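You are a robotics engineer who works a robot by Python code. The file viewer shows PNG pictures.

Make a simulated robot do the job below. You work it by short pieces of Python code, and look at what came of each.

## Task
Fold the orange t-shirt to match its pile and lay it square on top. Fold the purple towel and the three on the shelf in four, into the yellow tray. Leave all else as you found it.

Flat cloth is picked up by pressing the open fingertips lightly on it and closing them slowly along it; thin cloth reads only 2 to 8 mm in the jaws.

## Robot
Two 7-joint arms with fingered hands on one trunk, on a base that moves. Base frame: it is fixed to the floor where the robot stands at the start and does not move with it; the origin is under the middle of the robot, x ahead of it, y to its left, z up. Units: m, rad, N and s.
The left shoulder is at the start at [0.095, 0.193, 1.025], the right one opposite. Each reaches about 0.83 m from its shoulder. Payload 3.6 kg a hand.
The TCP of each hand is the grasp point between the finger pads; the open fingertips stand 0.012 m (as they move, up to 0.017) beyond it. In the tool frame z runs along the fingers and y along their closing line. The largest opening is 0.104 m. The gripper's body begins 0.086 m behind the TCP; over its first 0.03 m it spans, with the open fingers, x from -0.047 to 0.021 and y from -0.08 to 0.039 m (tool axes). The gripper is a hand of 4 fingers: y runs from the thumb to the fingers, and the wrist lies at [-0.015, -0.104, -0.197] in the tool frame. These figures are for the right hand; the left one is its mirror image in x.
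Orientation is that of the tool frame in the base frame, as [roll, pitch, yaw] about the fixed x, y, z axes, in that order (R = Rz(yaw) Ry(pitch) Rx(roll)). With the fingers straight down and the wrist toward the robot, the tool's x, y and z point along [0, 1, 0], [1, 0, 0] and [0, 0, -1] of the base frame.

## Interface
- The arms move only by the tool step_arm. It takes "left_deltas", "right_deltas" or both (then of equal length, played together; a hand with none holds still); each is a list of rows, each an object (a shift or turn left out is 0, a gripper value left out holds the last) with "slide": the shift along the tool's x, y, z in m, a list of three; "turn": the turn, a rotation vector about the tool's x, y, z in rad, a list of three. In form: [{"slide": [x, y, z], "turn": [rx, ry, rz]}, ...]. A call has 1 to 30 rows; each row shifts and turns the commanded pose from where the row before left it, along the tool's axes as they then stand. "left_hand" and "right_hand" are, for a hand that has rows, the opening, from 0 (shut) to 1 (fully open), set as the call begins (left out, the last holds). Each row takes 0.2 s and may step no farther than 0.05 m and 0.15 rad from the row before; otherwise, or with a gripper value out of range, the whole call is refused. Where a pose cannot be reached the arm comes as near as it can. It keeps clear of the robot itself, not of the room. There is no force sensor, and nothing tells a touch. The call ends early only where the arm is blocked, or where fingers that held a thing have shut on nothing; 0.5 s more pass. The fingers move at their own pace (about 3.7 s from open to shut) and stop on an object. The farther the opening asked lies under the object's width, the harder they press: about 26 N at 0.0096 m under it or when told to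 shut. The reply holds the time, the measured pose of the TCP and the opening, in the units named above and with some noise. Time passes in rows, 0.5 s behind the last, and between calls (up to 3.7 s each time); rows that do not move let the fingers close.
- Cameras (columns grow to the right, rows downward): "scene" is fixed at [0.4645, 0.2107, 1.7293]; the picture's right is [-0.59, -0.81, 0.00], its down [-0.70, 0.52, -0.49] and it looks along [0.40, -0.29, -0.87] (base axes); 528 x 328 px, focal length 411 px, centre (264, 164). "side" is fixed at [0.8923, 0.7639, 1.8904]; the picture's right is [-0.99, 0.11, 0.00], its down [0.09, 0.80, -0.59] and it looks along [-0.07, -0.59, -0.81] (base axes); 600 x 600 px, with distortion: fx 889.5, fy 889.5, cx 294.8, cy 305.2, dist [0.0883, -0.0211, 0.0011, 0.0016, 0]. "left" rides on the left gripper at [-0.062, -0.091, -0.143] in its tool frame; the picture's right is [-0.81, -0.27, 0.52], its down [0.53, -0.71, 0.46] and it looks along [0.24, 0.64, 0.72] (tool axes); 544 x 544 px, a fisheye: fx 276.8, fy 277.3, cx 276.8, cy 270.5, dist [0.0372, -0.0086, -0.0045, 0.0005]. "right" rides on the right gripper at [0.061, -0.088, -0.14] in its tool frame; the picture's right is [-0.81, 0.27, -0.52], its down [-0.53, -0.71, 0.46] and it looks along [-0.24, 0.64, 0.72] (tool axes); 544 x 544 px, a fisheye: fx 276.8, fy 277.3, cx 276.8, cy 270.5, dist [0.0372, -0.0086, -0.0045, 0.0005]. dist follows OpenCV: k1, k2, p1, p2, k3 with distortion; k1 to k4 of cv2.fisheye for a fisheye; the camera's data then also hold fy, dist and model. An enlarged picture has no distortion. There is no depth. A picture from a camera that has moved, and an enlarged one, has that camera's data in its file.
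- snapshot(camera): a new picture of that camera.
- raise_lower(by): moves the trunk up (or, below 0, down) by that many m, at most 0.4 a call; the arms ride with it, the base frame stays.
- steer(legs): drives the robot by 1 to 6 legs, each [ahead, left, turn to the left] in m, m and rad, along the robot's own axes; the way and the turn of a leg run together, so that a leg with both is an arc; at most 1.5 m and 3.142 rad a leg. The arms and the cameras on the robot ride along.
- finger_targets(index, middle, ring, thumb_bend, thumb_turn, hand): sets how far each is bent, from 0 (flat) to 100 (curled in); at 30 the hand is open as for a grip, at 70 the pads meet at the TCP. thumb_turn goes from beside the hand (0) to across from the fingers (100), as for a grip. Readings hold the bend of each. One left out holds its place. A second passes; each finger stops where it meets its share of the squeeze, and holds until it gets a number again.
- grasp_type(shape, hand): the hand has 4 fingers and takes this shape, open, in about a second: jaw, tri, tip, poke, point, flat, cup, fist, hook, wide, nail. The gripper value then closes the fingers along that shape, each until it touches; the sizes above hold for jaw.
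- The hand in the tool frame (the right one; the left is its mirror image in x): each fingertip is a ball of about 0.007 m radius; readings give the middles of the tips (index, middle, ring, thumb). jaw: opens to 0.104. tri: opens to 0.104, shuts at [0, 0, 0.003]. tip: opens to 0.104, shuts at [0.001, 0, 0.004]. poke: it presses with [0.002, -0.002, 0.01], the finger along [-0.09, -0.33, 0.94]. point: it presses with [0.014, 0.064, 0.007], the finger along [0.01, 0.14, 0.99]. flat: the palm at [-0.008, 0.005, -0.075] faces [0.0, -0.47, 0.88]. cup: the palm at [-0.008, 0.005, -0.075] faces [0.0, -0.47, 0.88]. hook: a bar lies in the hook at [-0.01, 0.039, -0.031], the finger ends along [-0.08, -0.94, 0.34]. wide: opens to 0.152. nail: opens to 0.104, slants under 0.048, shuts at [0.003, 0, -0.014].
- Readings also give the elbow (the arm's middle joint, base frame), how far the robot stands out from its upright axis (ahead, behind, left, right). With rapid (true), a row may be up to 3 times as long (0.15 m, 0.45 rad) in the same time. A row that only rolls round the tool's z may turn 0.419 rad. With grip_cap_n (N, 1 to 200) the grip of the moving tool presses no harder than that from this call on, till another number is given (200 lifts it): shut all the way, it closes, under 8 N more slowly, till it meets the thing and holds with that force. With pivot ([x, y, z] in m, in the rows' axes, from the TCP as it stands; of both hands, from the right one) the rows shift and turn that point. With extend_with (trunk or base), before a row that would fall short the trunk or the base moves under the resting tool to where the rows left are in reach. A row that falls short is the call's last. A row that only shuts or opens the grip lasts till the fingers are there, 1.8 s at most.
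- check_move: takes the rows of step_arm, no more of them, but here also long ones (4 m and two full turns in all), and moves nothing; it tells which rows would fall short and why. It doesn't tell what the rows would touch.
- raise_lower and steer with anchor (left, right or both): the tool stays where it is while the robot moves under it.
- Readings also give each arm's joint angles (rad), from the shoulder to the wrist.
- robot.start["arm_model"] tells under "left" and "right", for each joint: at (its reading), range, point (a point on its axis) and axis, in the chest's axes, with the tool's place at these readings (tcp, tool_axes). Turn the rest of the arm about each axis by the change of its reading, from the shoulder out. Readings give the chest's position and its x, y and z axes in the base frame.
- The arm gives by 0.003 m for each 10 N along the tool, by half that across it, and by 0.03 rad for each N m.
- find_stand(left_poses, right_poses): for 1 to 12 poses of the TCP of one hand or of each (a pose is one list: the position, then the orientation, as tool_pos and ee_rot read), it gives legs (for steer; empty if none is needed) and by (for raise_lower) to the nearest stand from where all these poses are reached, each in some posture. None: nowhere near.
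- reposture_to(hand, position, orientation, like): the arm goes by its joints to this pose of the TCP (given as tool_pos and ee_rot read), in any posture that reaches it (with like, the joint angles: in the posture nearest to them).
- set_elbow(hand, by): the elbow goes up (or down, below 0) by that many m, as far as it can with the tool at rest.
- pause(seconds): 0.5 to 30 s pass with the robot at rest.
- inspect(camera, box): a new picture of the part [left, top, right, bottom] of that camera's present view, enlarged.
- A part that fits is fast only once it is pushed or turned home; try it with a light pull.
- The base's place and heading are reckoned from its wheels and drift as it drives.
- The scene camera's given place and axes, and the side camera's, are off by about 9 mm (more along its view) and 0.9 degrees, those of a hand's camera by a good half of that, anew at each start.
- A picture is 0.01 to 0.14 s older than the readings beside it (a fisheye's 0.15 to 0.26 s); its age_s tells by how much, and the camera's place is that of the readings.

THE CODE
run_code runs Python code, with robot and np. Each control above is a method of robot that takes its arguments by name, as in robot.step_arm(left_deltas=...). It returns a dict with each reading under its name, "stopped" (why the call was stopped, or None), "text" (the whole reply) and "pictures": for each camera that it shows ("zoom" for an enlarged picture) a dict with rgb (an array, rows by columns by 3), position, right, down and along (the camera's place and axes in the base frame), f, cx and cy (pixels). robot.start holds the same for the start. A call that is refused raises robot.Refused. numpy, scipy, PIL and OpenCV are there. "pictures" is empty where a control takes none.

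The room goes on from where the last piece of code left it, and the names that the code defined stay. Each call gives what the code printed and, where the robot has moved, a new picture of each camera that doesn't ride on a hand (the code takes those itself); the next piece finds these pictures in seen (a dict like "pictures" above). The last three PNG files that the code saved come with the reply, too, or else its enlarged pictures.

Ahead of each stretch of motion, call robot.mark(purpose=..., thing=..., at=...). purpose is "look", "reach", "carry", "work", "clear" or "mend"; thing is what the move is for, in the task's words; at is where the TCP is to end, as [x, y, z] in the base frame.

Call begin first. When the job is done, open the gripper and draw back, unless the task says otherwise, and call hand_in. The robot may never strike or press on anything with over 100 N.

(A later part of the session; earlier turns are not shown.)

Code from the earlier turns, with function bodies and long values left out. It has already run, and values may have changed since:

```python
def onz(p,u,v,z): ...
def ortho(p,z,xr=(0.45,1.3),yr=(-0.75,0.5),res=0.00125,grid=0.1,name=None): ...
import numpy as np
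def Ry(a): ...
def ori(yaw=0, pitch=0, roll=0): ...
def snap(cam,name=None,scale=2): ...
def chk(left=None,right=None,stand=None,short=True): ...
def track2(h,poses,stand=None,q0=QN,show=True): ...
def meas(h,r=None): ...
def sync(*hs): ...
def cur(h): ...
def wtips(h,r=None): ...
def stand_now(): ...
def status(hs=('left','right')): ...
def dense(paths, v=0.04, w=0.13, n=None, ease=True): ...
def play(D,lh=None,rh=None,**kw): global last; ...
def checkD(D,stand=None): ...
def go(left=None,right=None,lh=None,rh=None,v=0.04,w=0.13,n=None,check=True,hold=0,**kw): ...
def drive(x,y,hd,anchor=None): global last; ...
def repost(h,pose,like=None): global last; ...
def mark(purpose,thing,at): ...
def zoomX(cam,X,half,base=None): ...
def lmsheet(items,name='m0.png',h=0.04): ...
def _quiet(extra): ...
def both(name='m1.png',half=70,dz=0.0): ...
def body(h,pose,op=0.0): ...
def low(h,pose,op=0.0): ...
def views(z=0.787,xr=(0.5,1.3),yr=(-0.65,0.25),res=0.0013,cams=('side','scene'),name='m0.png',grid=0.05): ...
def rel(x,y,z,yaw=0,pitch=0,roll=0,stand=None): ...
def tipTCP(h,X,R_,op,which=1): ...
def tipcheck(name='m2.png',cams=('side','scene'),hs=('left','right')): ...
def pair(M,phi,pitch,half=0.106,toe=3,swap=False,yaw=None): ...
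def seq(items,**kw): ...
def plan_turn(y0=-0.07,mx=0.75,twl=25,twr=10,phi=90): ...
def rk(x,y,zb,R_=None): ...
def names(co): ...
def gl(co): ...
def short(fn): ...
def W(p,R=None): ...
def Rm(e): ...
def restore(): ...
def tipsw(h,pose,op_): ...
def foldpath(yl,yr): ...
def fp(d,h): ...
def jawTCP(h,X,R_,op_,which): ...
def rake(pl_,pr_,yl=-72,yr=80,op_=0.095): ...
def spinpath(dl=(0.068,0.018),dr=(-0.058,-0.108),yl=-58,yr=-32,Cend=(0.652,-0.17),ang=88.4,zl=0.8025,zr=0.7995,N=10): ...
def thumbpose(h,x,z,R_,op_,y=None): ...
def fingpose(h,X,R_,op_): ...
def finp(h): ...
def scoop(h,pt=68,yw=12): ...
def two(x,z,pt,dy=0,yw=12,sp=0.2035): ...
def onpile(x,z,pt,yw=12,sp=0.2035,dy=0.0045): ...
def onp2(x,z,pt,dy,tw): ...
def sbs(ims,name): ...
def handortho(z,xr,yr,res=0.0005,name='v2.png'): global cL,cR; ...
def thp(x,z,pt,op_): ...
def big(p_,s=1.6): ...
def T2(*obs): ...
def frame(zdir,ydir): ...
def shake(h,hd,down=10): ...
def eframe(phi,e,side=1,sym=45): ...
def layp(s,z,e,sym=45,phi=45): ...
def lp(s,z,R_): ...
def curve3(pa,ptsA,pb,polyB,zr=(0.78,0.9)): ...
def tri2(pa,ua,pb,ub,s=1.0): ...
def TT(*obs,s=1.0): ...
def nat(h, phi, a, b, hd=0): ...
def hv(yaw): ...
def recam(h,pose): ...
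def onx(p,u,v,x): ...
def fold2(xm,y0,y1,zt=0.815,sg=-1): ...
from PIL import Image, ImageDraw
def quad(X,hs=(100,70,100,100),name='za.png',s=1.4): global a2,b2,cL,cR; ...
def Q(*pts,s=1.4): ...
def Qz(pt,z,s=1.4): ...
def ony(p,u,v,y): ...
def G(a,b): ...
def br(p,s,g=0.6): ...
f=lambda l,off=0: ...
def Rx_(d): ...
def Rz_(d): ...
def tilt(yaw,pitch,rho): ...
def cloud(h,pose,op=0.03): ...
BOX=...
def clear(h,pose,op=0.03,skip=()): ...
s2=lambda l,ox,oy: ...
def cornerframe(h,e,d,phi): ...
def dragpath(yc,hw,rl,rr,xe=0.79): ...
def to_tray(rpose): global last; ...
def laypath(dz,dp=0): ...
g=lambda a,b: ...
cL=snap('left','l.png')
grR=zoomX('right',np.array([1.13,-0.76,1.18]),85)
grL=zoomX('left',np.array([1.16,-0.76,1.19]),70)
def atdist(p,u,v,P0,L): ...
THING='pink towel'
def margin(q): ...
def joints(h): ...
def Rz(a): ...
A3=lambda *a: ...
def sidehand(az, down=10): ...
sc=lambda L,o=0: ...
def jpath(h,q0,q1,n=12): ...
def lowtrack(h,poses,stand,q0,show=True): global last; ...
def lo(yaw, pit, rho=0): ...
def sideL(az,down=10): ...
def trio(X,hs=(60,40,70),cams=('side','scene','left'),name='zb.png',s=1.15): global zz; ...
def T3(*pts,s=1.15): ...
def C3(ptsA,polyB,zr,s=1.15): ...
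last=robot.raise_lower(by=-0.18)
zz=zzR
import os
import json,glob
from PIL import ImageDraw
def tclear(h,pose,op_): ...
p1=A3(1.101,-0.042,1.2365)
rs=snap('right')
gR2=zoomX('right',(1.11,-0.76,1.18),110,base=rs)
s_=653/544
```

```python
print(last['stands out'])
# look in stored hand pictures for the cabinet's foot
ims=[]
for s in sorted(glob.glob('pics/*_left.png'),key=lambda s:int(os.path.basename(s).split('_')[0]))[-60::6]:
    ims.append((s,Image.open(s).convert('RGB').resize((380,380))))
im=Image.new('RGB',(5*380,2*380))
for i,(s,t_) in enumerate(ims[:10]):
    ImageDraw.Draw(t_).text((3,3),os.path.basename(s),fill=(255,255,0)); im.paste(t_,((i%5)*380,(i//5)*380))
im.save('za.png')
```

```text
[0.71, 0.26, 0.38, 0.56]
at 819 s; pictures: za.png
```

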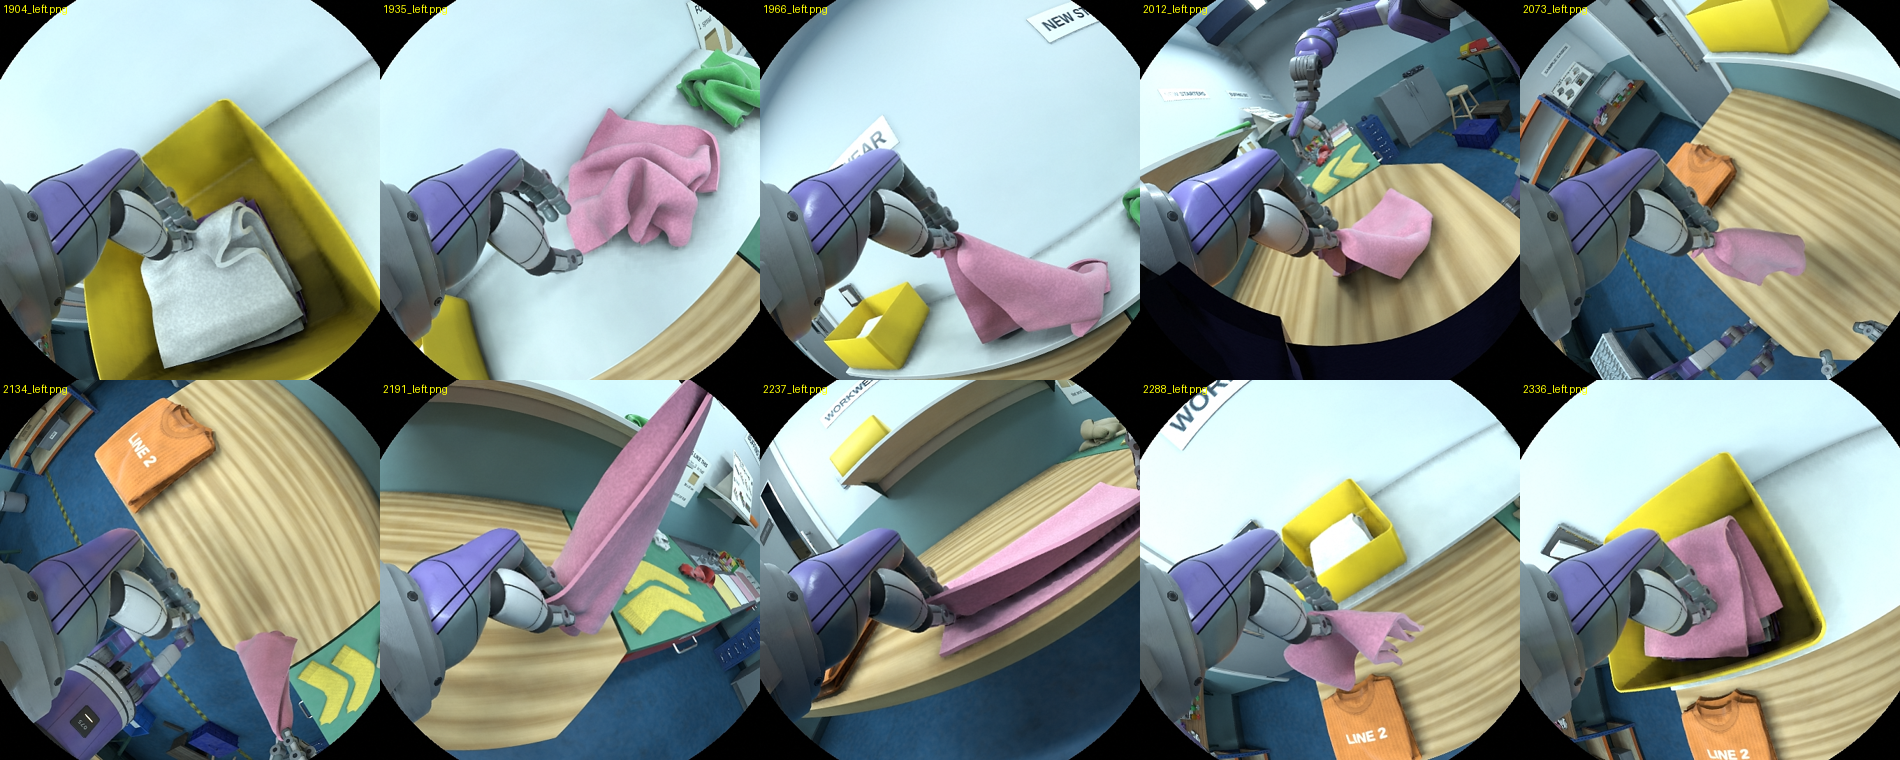

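```python
sd=snap('side'); sc_=snap('scene')
print('toes at stand (0.082,-0.246):',np.round(onz(sd,538,360,0.02),3),np.round(onz(sd,560,430,0.02),3))
print('bench corner',np.round(onz(sc_,455,126,0.78),3),np.round(onz(sc_,527,76,0.78),3))
for z in (0.68,0.72): print('handle',z,np.round(onz(sc_,510,104,z),3),np.round(onz(sc_,527,94,z),3))
Image.open('pics/2191_left.png').convert('RGB').crop((250,200,544,494)).resize((882,882),Image.LANCZOS).save('za.png')
```

```text
toes at stand (0.082,-0.246): [ 0.17  -0.356  0.02 ] [ 0.171 -0.163  0.02 ]
bench corner [ 0.677 -0.623  0.78 ] [ 0.67  -0.942  0.78 ]
handle 0.68 [ 0.652 -0.92   0.68 ] [ 0.644 -0.998  0.68 ]
handle 0.72 [ 0.645 -0.876  0.72 ] [ 0.638 -0.952  0.72 ]
at 819 s; pictures: za.png
```

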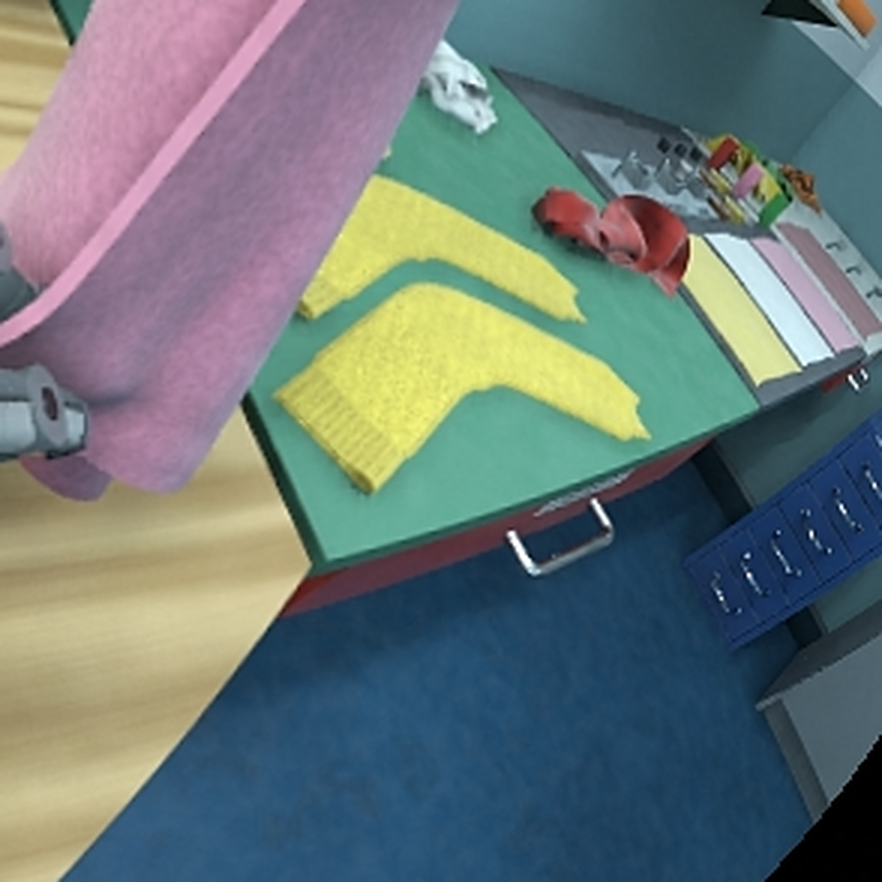

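```python
print('next shelf',np.round(onx(rs,858*0.544,878*0.544,1.10),3),np.round(onz(rs,858*0.544,878*0.544,1.17),3))
st=(0.55,-0.76,0)
qR=joints('right')
P_=[(A3(1.10,-0.86,1.30),ori(50,12,0)),(A3(1.18,-0.835,1.22),ori(70,2,0)),(A3(1.18,-0.835,1.187),ori(70,0,0)),(A3(1.17,-0.89,1.187),ori(70,0,0)),(A3(1.17,-0.885,1.18),ori(70,45,0))]
a_=track2('right',P_,st,qR)
```

```text
next shelf [ 1.1   -1.435  1.119] [ 1.051 -1.306  1.17 ]
right [ 1.1  -0.86  1.3 ] err 0.000 [ 1.62  0.62 -0.86  1.44  1.49 -1.36 -0.11] elbow [ 0.83 -1.12  1.3 ] wrist [ 1.02 -0.98  1.47]
right [ 1.18 -0.84  1.22] err 0.004 [ 1.81  0.07 -0.82  0.24  1.44 -1.5  -1.06] elbow [ 0.87 -0.95  1.36] wrist [ 1.15 -0.94  1.41]
right [ 1.18 -0.84  1.19] err 0.003 [ 1.76  0.03 -0.63  0.19  1.22 -1.48 -1.1 ] elbow [ 0.87 -0.95  1.35] wrist [ 1.16 -0.94  1.38]
right [ 1.17 -0.89  1.19] err 0.000 [ 1.65  0.23 -0.7   0.51  1.33 -1.57 -1.01] elbow [ 0.87 -1.    1.31] wrist [ 1.15 -0.99  1.38]
right [ 1.17 -0.88  1.18] err 0.000 [ 1.2   0.37 -0.26  0.83  1.78 -1.34 -1.24] elbow [ 0.83 -1.06  1.19] wrist [ 1.11 -1.09  1.25]
at 819 s; pictures: none, as the robot has not moved
```

```python
def drive2(pts):
    global last
    b=stand_now(); cur_=np.array(b[:2]); legs=[]; hd0=b[2]
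    for i,(x,y,hd) in enumerate(pts):
        dth=np.radians(hd-hd0); d=Rz(hd0)[:2,:2].T@(np.array([x,y])-cur_)
        if abs(dth)>1e-4:
            M=np.array([[np.sin(dth),np.cos(dth)-1],[1-np.cos(dth),np.sin(dth)]])/dth; d=np.linalg.solve(M,d)
        legs.append([float(d[0]),float(d[1]),float(dth)]); cur_=np.array([x,y]); hd0=hd
    last=robot.steer(legs=legs); sync()
    extra=[l for l in last['text'].split('\n') if not l.startswith(('time_s','left_','right_','trunk travel','robot x','stands out','chest'))]
    if extra or last['stopped']: print('NOTE',last['stopped'],extra)
THING='green towel'
L=[(A3(0.89,-0.06,1.335),ori(-10,20,0))]; Rr=[(A3(0.995,-0.345,1.305),ori(45,12,0))]
r_=chk(L,Rr); print(r_)
if r_.startswith('every'):
    mark('reach',THING,[1.18,-0.835,1.19])
    ok=go(left=L,right=Rr,rh=0.36,v=0.04)
    if ok: drive2([(0.474,-0.62,0),(0.562,-0.75,0)])
    status()
    ls=snap('left'); rs=snap('right')
    sbs([Image.fromarray(ls['rgb']).resize((900,900)),Image.fromarray(rs['rgb']).resize((900,900))],'zc.png')
```

```text
every row is in reach
t 827.4 stopped None stand [ 0.56  -0.741  0.057] trunk [-0.532, 0.004]
  left [ 0.979  -0.576   1.3345] [-10.2  20.    0.3] err [0. 0. 0.] open 0.0283 bend [58.0, 58.0, 58.0, 59.0, 100.0] tipz [1.3314 1.332  1.3357 1.3168] q [ 1.81  1.04 -0.99  2.27  1.19 -1.53  0.98] elb [ 0.74 -0.29  1.34]
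  right [ 1.0828 -0.8616  1.3049] [44.7 11.9  0. ] err [0. 0. 0.] open 0.0367 bend [56.0, 55.0, 56.0, 56.0, 100.0] tipz [1.2998 1.2993 1.3026 1.2898] q [ 1.5   0.64 -0.66  1.61  1.35 -1.5   0.02] elb [ 0.83 -1.11  1.28]
at 827 s; pictures: scene, side, zc.png
```

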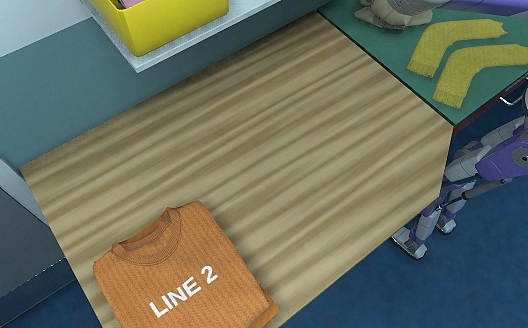

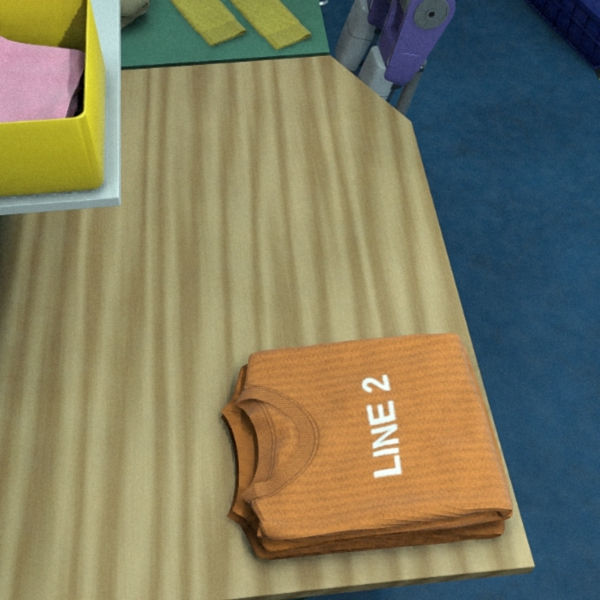

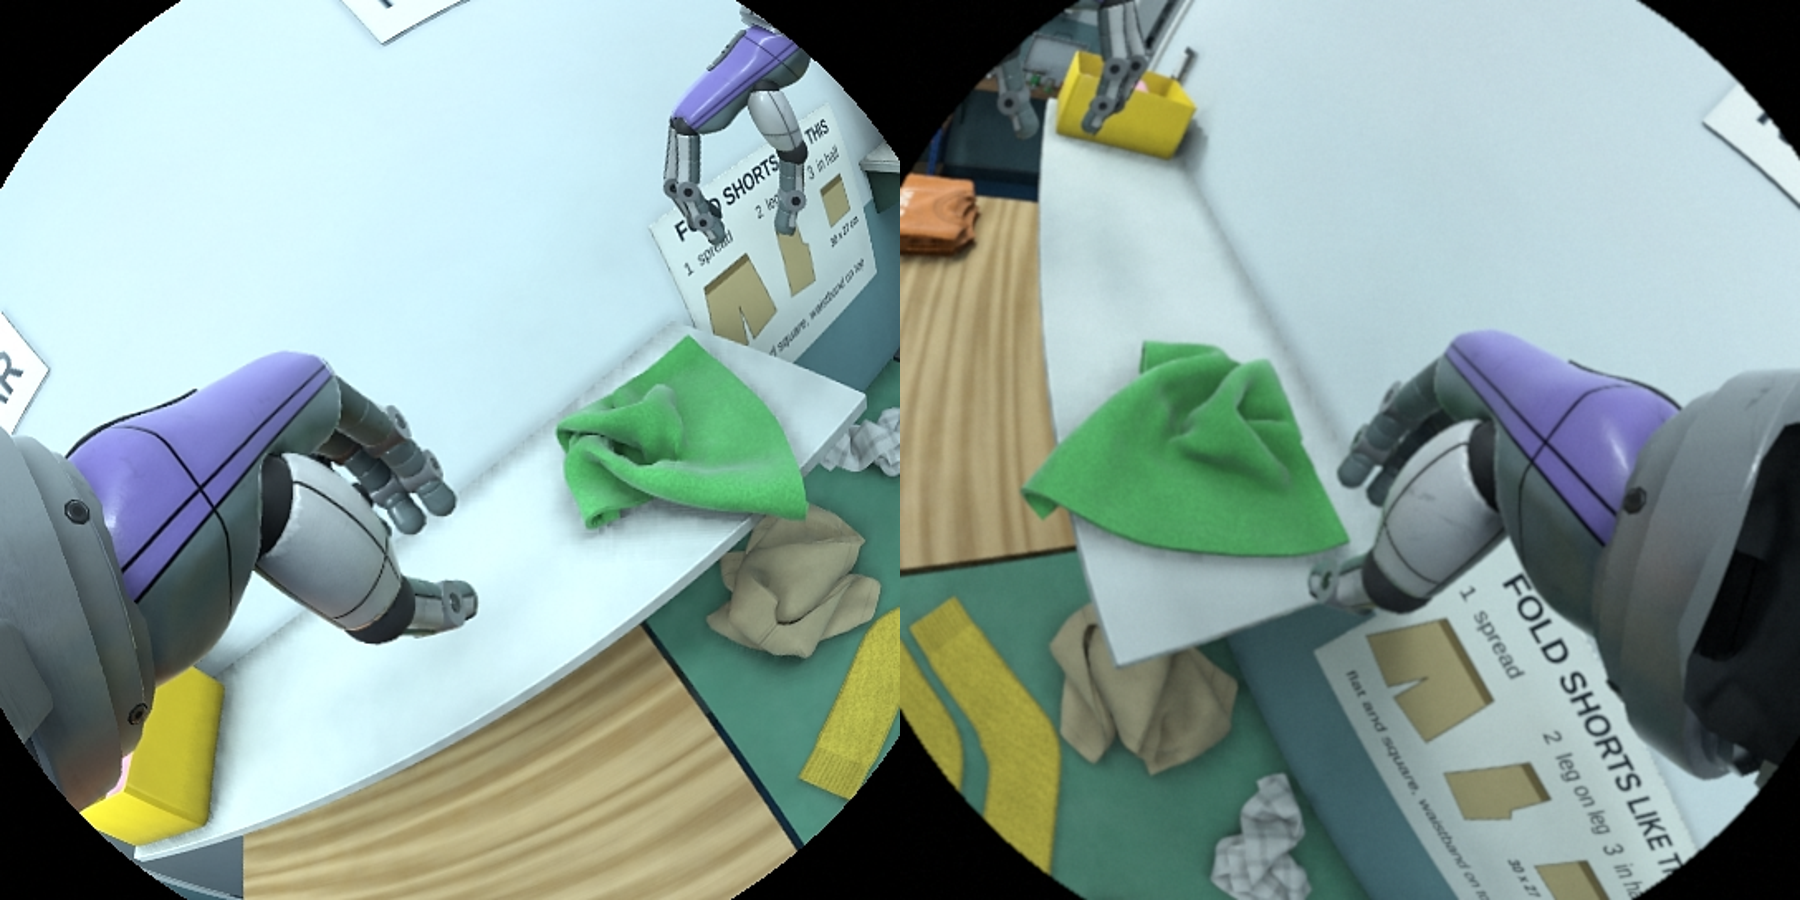

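```python
trio(A3(1.19,-0.83,1.18),hs=(45,60),cams=('left','right'),name='za.png',s=1.7); zzB=zz
trio(A3(1.0,-0.77,1.17),hs=(50,50),cams=('left','right'),name='zb.png',s=1.7); zzA=zz
```

```text
at 827 s; pictures: za.png, zb.png
```

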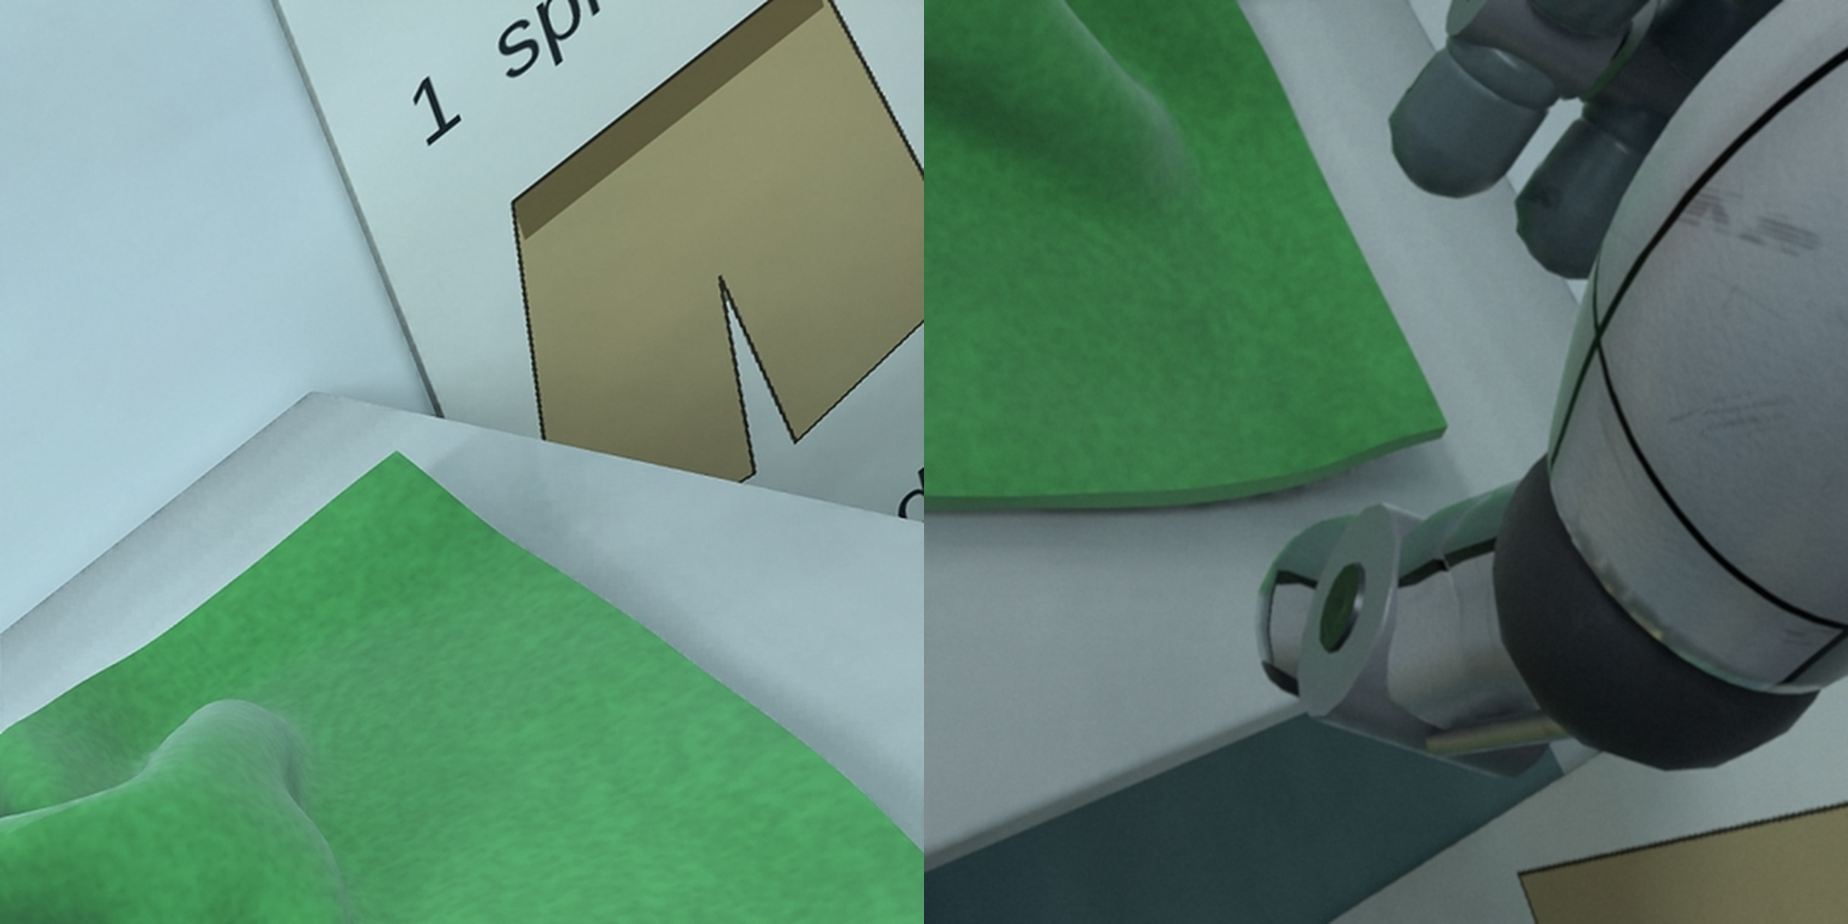

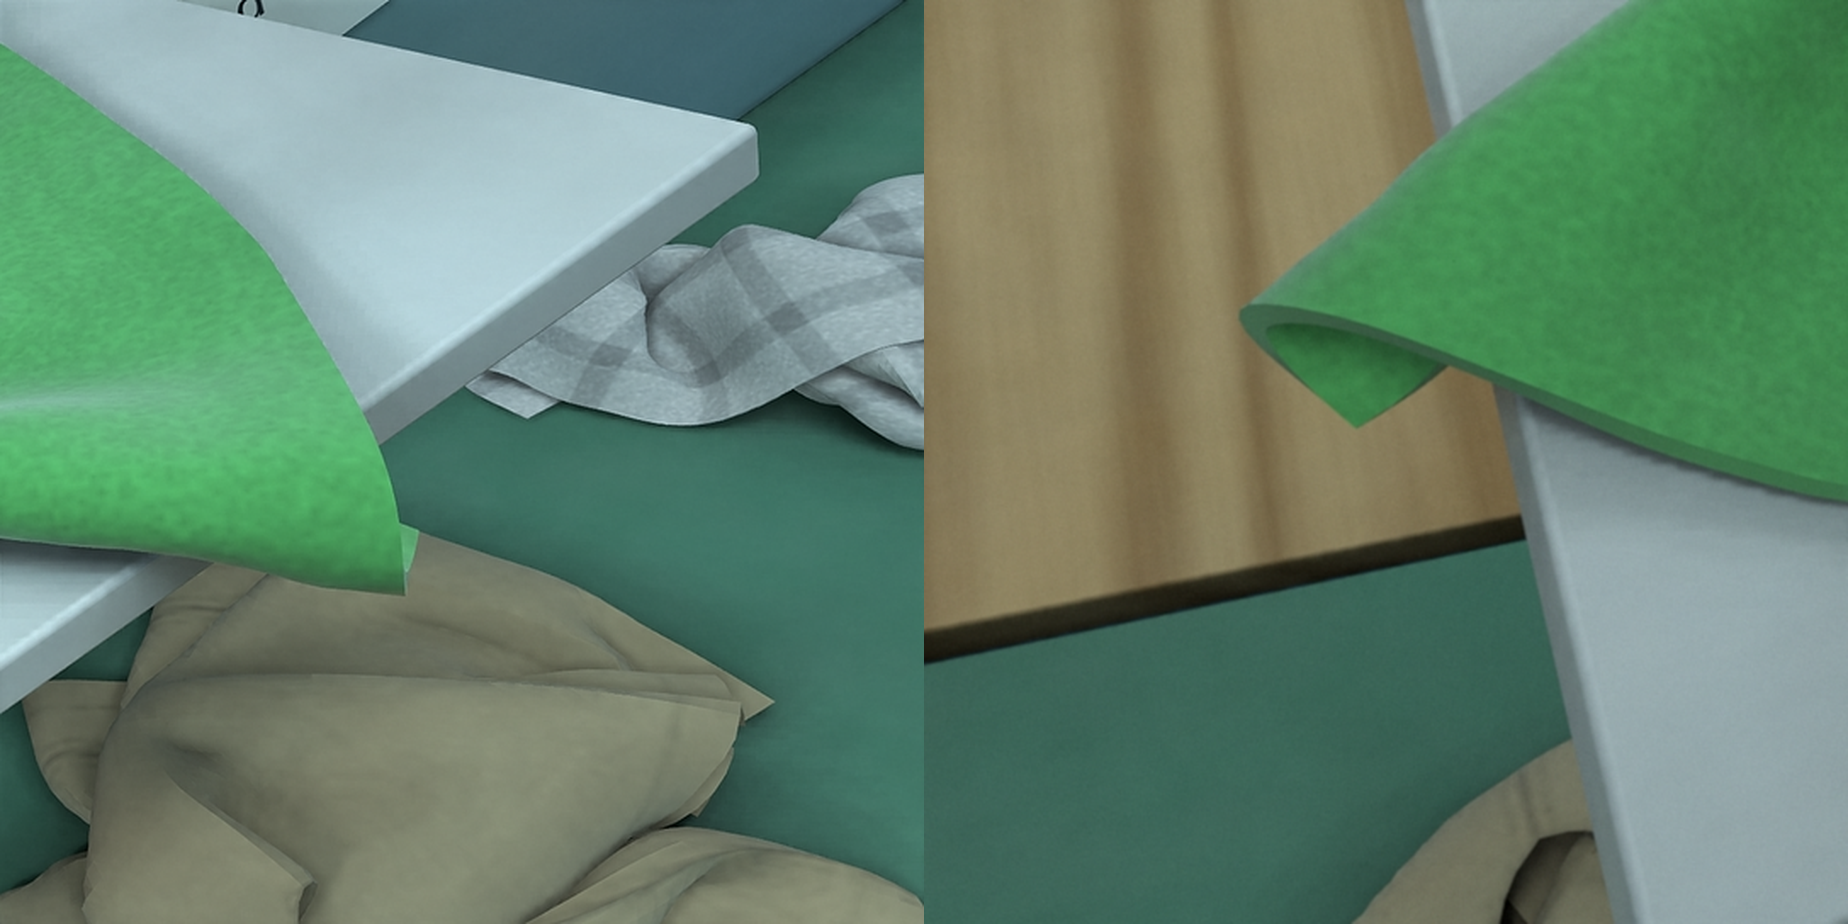

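```python
zz=zzB
B_=T3((397,451),(1446,427),s=1.7)
e_=C3([(440,490),(490,528),(560,570),(640,625),(740,692)],[(1446,427),(1380,447),(1300,474),(1220,488),(1100,496),(930,495)],(1.16,1.21),s=1.7)
d_=C3([(340,495),(270,548),(165,628)],[(1446,427),(1380,295),(1310,150),(1275,75),(1240,0)],(1.16,1.21),s=1.7)
print('shelf end',np.round(onz(zz[0],315/1.7,392/1.7,1.171),4),np.round(onz(zz[0],900/1.7,516/1.7,1.171),4),np.round(onz(zz[1],(1300-924)/1.7,700/1.7,1.171),4),np.round(onz(zz[1],(930-924)/1.7,850/1.7,1.171),4))
se=C3([(600,451),(750,483),(900,516)],[(1400,660),(1300,700),(930,850)],(1.15,1.19),s=1.7)
zz=zzA
At=T3((418,531),(1357,428),s=1.7); Af=T3((404,594),(1241,318),s=1.7)
print('shelf front corner',np.round(onz(zz[0],752/1.7,126/1.7,1.171),4))
```

```text
(array([ 1.1905, -0.8338,  1.1921]), array([0.3, 0.3]))
(np.float64(258.8235294117647), 288.2352941176471) [ 1.1796 -0.8322  1.186 ] 0.3
(np.float64(288.2352941176471), 310.5882352941177) [ 1.167  -0.8308  1.1805] 0.2
(np.float64(329.4117647058824), 335.29411764705884) [ 1.147  -0.8278  1.178 ] 0.4
(np.float64(376.47058823529414), 367.64705882352945) [ 1.1229 -0.8219  1.177 ] 0.1
(np.float64(435.29411764705884), 407.05882352941177) [ 1.0994 -0.8178  1.173 ] 23.3
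(np.float64(200.0), 291.1764705882353) [ 1.1891 -0.8187  1.1935] 0.2
(np.float64(158.8235294117647), 322.3529411764706) [ 1.1902 -0.8019  1.193 ] 0.1
(np.float64(97.05882352941177), 369.4117647058824) [ 1.1922 -0.7763  1.192 ] 0.1
shelf end [ 1.2621 -0.8631  1.171 ] [ 1.1118 -0.8632  1.171 ] [ 1.1537 -0.8636  1.171 ] [ 1.0867 -0.8632  1.171 ]
(np.float64(352.94117647058823), 265.29411764705884) [ 1.1772 -0.8635  1.171 ] 2.9
(np.float64(441.1764705882353), 284.11764705882354) [ 1.1421 -0.8634  1.171 ] 0.4
(np.float64(529.4117647058823), 303.5294117647059) [ 1.1118 -0.8632  1.171 ] 0.8
(array([ 0.9874, -0.7631,  1.1595]), array([0.2, 0.2]))
(array([ 0.975 , -0.7465,  1.1688]), array([0.1, 0.1]))
shelf front corner [ 1.0065 -0.8621  1.171 ]
at 827 s; pictures: none, as the robot has not moved
```

```python
print(BOX)
BOX['shelf']=((1.006,-0.864,1.156),(1.275,0.08,1.171)); BOX['wall']=((1.264,-2,0),(1.5,2,3))
opn=0.03
def thumbTCP(X,R_,op_): return np.array(X)-R_@A3(0,-(op_/2+0.008),0.002)
qR=joints('right')
for yw,pit in ((70,42),(70,50),(62,45)):
    R_=ori(yw,pit,0)
    P_=[(thumbTCP(x,R_,opn),R_) for x in ((1.187,-0.858,1.192),(1.190,-0.845,1.1795),(1.176,-0.824,1.179))]
    print(yw,pit,[clear('right',p_,opn) for p_ in P_])
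    c_=cloud('right',P_[-1],opn); print({k:(np.round(p,3).tolist(),r) for k,(p,r) in c_.items() if k.startswith('thumb') or k in('index','ring')})
    a_=track2('right',P_[-2:],None,qR)
```

```text
{'tray': ((1.028, -0.131, 1.168), (1.226, 0.071, 1.277)), 'shelf': ((1.014, -0.95, 1.156), (1.3, 0.08, 1.168)), 'wall': ((1.274, -2, 0), (2, 2, 3)), 'table': ((0.555, -0.618, 0.74), (1.3, 0.4, 0.781)), 'pile': ((0.57, 0.07, 0.78), (0.93, 0.36, 0.847))}
70 42 [{'shelf': (np.float64(0.013), 'thumb'), 'wall': (np.float64(0.03), 'ringPIP')}, {'shelf': (np.float64(0.0), 'thumb'), 'wall': (np.float64(0.027), 'ringPIP')}, {'shelf': (np.float64(-0.0), 'thumb'), 'wall': (np.float64(0.041), 'ringPIP')}]
{'index': ([1.182, -0.789, 1.208], 0.008), 'ring': ([1.213, -0.803, 1.211], 0.008), 'thumb': ([1.176, -0.823, 1.179], 0.008), 'thumbIP': ([1.169, -0.844, 1.187], 0.011), 'thumbMP': ([1.158, -0.875, 1.2], 0.016), 'thumbbase': ([1.144, -0.913, 1.224], 0.017)}
right [ 1.2  -0.83  1.2 ] err 0.000 [ 1.3   0.3  -0.31  0.74  1.7  -1.32 -1.21] elbow [ 0.85 -1.02  1.22] wrist [ 1.14 -1.03  1.27]
right [ 1.18 -0.81  1.2 ] err 0.000 [ 1.21  0.29 -0.3   0.92  1.66 -1.28 -1.11] elbow [ 0.85 -1.01  1.19] wrist [ 1.12 -1.01  1.27]
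70 50 [{'shelf': (np.float64(0.013), 'thumb'), 'wall': (np.float64(0.033), 'ringPIP')}, {'shelf': (np.float64(0.001), 'thumb'), 'wall': (np.float64(0.03), 'ringPIP')}, {'shelf': (np.float64(0.0), 'thumb'), 'wall': (np.float64(0.044), 'ringPIP')}]
{'index': ([1.181, -0.793, 1.212], 0.008), 'ring': ([1.212, -0.808, 1.215], 0.008), 'thumb': ([1.176, -0.823, 1.179], 0.008), 'thumbIP': ([1.168, -0.845, 1.184], 0.011), 'thumbMP': ([1.157, -0.877, 1.193], 0.016), 'thumbbase': ([1.142, -0.918, 1.211], 0.017)}
right [ 1.19 -0.83  1.2 ] err 0.000 [ 1.24  0.27 -0.18  0.73  1.74 -1.33 -1.29] elbow [ 0.85 -1.01  1.2 ] wrist [ 1.13 -1.04  1.25]
right [ 1.18 -0.81  1.2 ] err 0.000 [ 1.15  0.25 -0.16  0.92  1.7  -1.29 -1.19] elbow [ 0.84 -1.01  1.17] wrist [ 1.12 -1.02  1.24]
62 45 [{'shelf': (np.float64(0.013), 'thumb'), 'wall': (np.float64(0.03), 'ring')}, {'shelf': (np.float64(0.0), 'thumb'), 'wall': (np.float64(0.027), 'ring')}, {'shelf': (np.float64(0.0), 'thumb'), 'wall': (np.float64(0.041), 'ring')}]
{'index': ([1.186, -0.792, 1.209], 0.008), 'ring': ([1.215, -0.81, 1.212], 0.008), 'thumb': ([1.177, -0.823, 1.179], 0.008), 'thumbIP': ([1.166, -0.843, 1.186], 0.011), 'thumbMP': ([1.15, -0.873, 1.198], 0.016), 'thumbbase': ([1.131, -0.91, 1.219], 0.017)}
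right [ 1.2  -0.83  1.2 ] err 0.000 [ 1.15  0.35 -0.3   1.01  1.68 -1.13 -1.06] elbow [ 0.83 -1.03  1.18] wrist [ 1.11 -1.03  1.26]
right [ 1.18 -0.81  1.2 ] err 0.000 [ 1.09  0.34 -0.3   1.14  1.63 -1.09 -0.97] elbow [ 0.83 -1.03  1.16] wrist [ 1.1  -1.01  1.26]
at 827 s; pictures: none, as the robot has not moved
```

```python
R_=ori(70,44,0)
Rp=[(thumbTCP((1.165,-0.875,1.225),ori(64,36,0),opn),ori(64,36,0))]+[(thumbTCP(x,R_,opn),R_) for x in ((1.188,-0.858,1.188),(1.190,-0.845,1.1795),(1.176,-0.824,1.179))]
r_=chk(None,Rp); print(r_)
if r_.startswith('every'):
    mark('reach',THING,[float(x) for x in Rp[-1][0]])
    ok=go(right=Rp,rh=0.29,v=[0.03,0.018,0.008,0.008]); status(['right']); print(np.round(wtips('right'),4))
    trio(A3(1.18,-0.82,1.19),hs=(40,60),cams=('left','right'),name='za.png',s=1.7)
```

```text
every row is in reach
t 830.3 stopped None stand [ 0.56  -0.741  0.057] trunk [-0.532, 0.004]
  right [ 1.1815 -0.8099  1.1966] [70.3 43.9 -0.2] err [ 0.3 -0.1  0.2] open 0.0295 bend [58.0, 58.0, 58.0, 58.0, 100.0] tipz [1.202  1.2021 1.2054 1.1711] q [ 1.22  0.33 -0.38  0.92  1.78 -1.23 -1.14] elb [ 0.84 -1.02  1.19]
[[ 1.1817 -0.7906  1.209 ]
 [ 1.198  -0.7958  1.2091]
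 [ 1.2121 -0.8034  1.2124]
 [ 1.176  -0.8232  1.1781]]
at 830 s; pictures: scene, side, za.png
```

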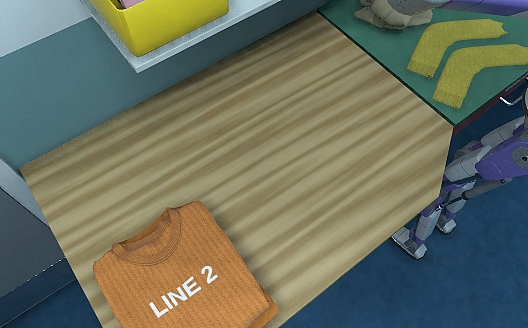

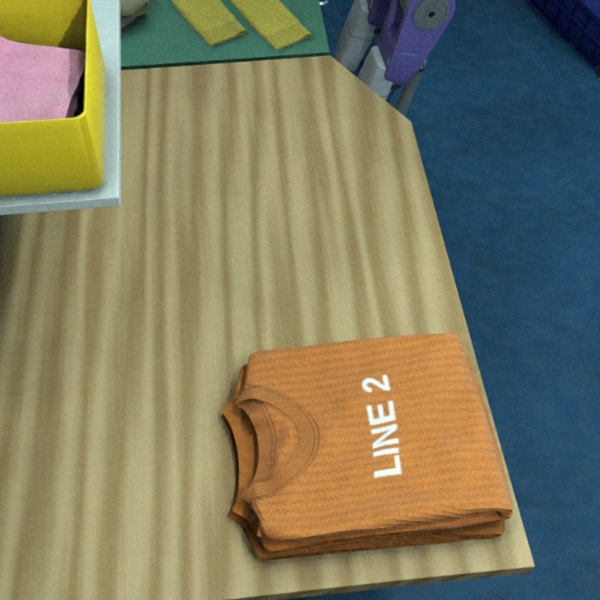

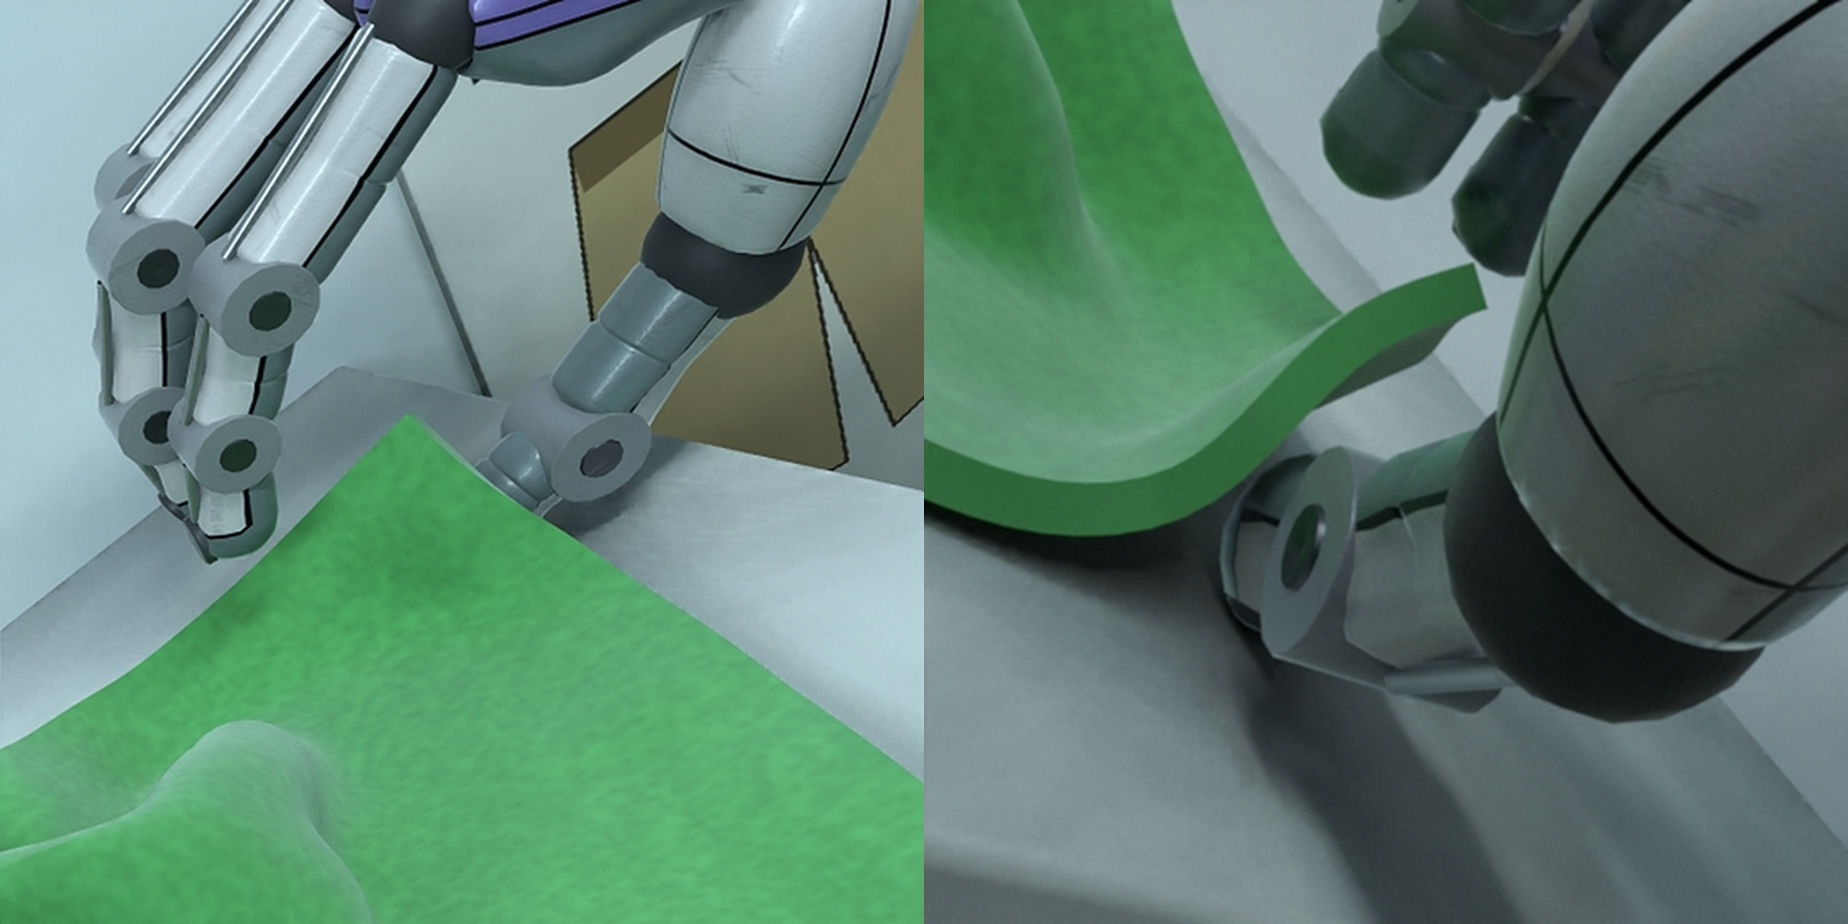

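```python
B_=T3((407,415),(1473,264),s=1.7)
e_=C3([(440,445),(480,478),(540,515),(600,555),(700,620)],[(1473,264),(1400,285),(1340,316),(1280,372),(1220,428),(1160,470),(1080,482),(1000,470),(930,442)],(1.16,1.22),s=1.7)
d_=C3([(350,470),(280,540),(190,625)],[(1473,264),(1400,300),(1340,314),(1300,270),(1265,210),(1225,105),(1180,20)],(1.16,1.22),s=1.7)
print(meas('right')[0])
```

```text
(array([ 1.1751, -0.8219,  1.2089]), array([0.9, 0.9]))
(np.float64(258.8235294117647), 261.7647058823529) [ 1.1699 -0.822   1.2045] 1.1
(np.float64(282.3529411764706), 281.1764705882353) [ 1.1644 -0.8228  1.198 ] 1.7
(np.float64(317.6470588235294), 302.94117647058823) [ 1.1588 -0.8263  1.1885] 1.5
(np.float64(352.94117647058823), 326.47058823529414) [ 1.1508 -0.8281  1.1805] 1.0
(np.float64(411.7647058823529), 364.70588235294116) [ 1.1319 -0.8271  1.173 ] 51.4
(np.float64(205.88235294117646), 276.47058823529414) [ 1.1813 -0.8127  1.204 ] 2.4
(np.float64(164.7058823529412), 317.6470588235294) [ 1.1878 -0.8     1.197 ] 1.9
(np.float64(111.76470588235294), 367.64705882352945) [ 1.1971 -0.7832  1.188 ] 2.2
[ 1.1815 -0.8099  1.1966]
at 830 s; pictures: none, as the robot has not moved
```

```python
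pc,Rc=cur('right')
ok=go(right=[(pc+A3(-0.010,-0.002,0.001),Rc)],rh=0.0,n=6,hold=2); status(['right'])
trio(A3(1.17,-0.815,1.195),hs=(35,55),cams=('left','right'),name='za.png',s=1.7)
```

```text
t 832.2 stopped None stand [ 0.56  -0.741  0.057] trunk [-0.532, 0.004]
  right [ 1.1714 -0.8127  1.1975] [70.2 44.  -0.1] err [ 0.2 -0.9  0.1] open 0.0 bend [70.0, 71.0, 72.0, 70.0, 100.0] tipz [1.1899 1.1905 1.1903 1.1815] q [ 1.18  0.36 -0.37  1.    1.78 -1.22 -1.1 ] elb [ 0.84 -1.03  1.18]
at 833 s; pictures: scene, side, za.png
```

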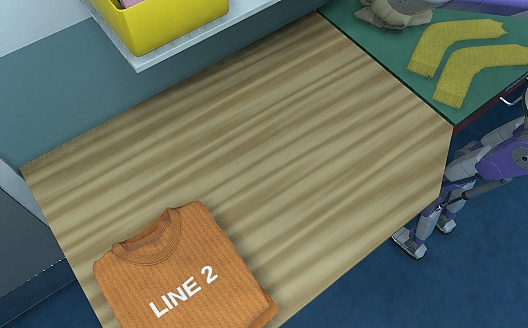

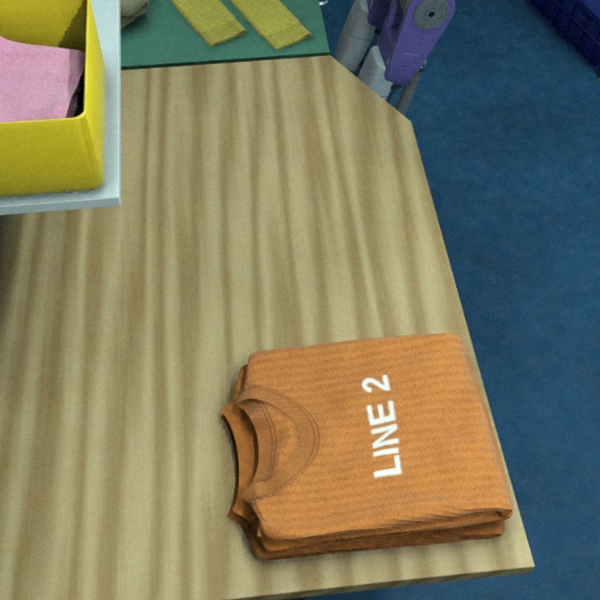

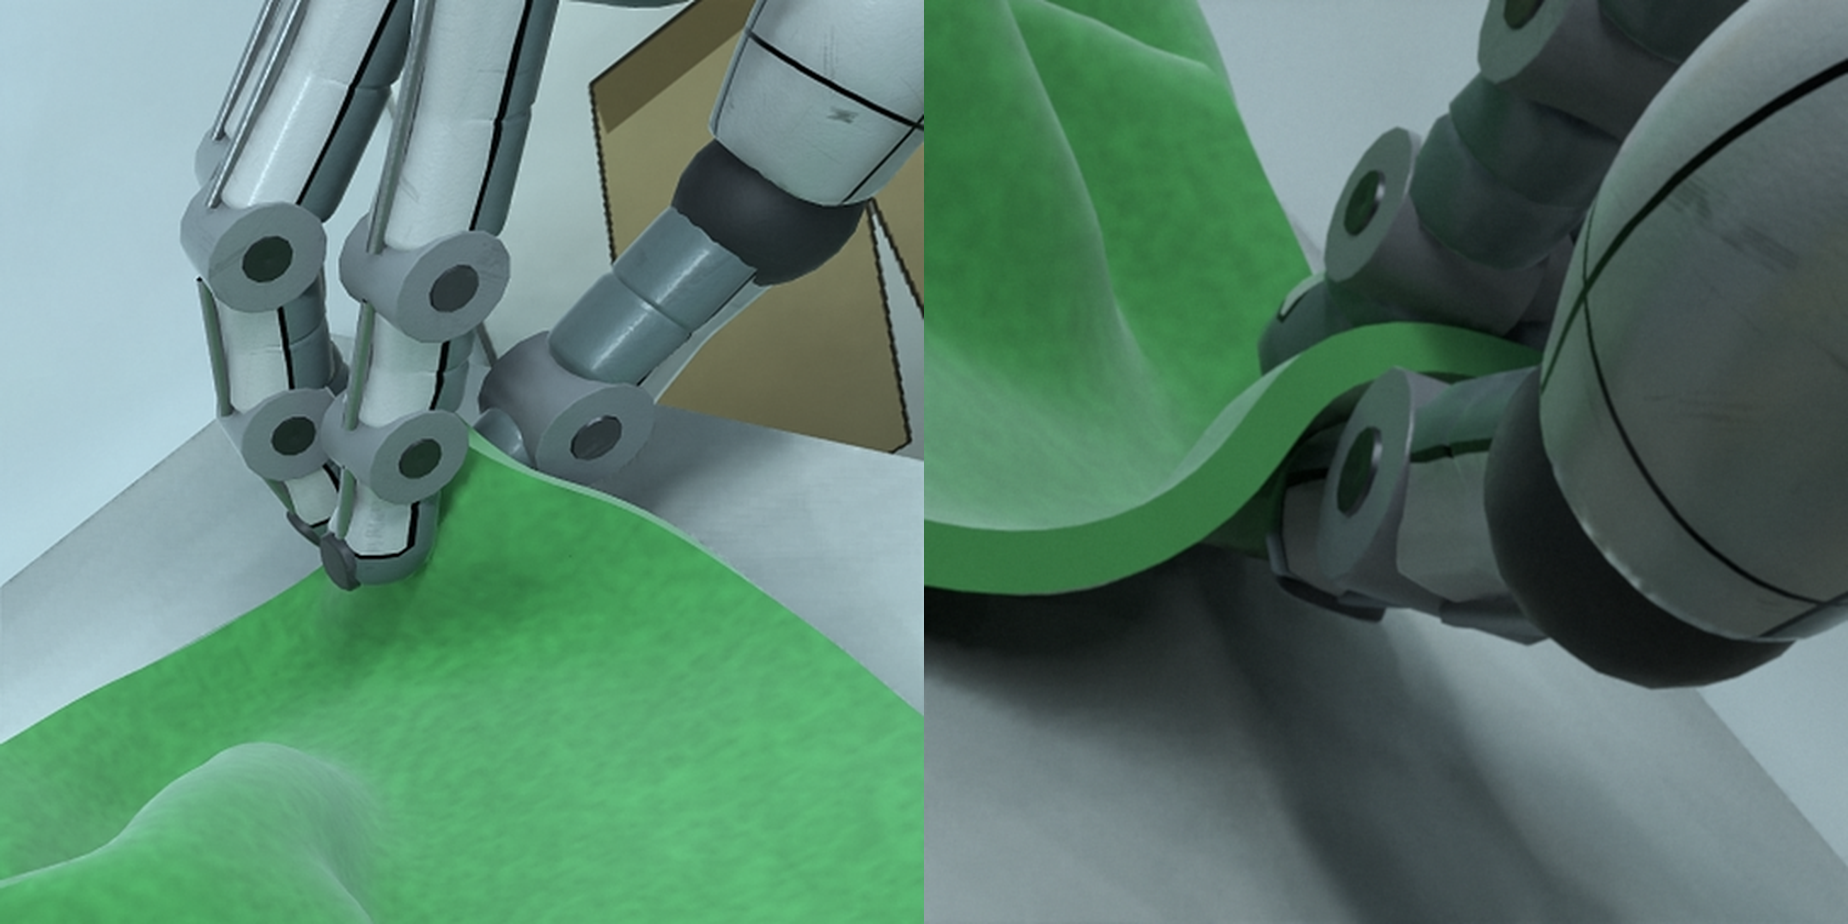

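```python
Rp=[(A3(1.155,-0.812,1.245),ori(66,40,0)),(A3(1.10,-0.81,1.33),ori(55,32,0)),(A3(1.05,-0.81,1.385),ori(45,25,0))]
r_=chk(None,Rp); print(r_)
if r_.startswith('every'):
    mark('carry',THING,[0.72,-0.42,1.2])
    ok=go(right=Rp,v=0.025); status(['right'])
    trio(A3(1.07,-0.75,1.26),hs=(110,130),cams=('left','right'),name='za.png',s=1.7)
```

```text
every row is in reach
t 835.8 stopped None stand [ 0.56  -0.741  0.057] trunk [-0.532, 0.004]
  right [ 1.051  -0.8107  1.3846] [44.9 24.8 -0.1] err [ 1.  -0.7 -0.4] open 0.0 bend [70.0, 71.0, 72.0, 70.0, 100.0] tipz [1.3757 1.3751 1.3775 1.3712] q [ 1.56  0.6  -0.6   1.78  1.31 -1.42  0.22] elb [ 0.83 -1.1   1.29]
at 836 s; pictures: scene, side, za.png
```

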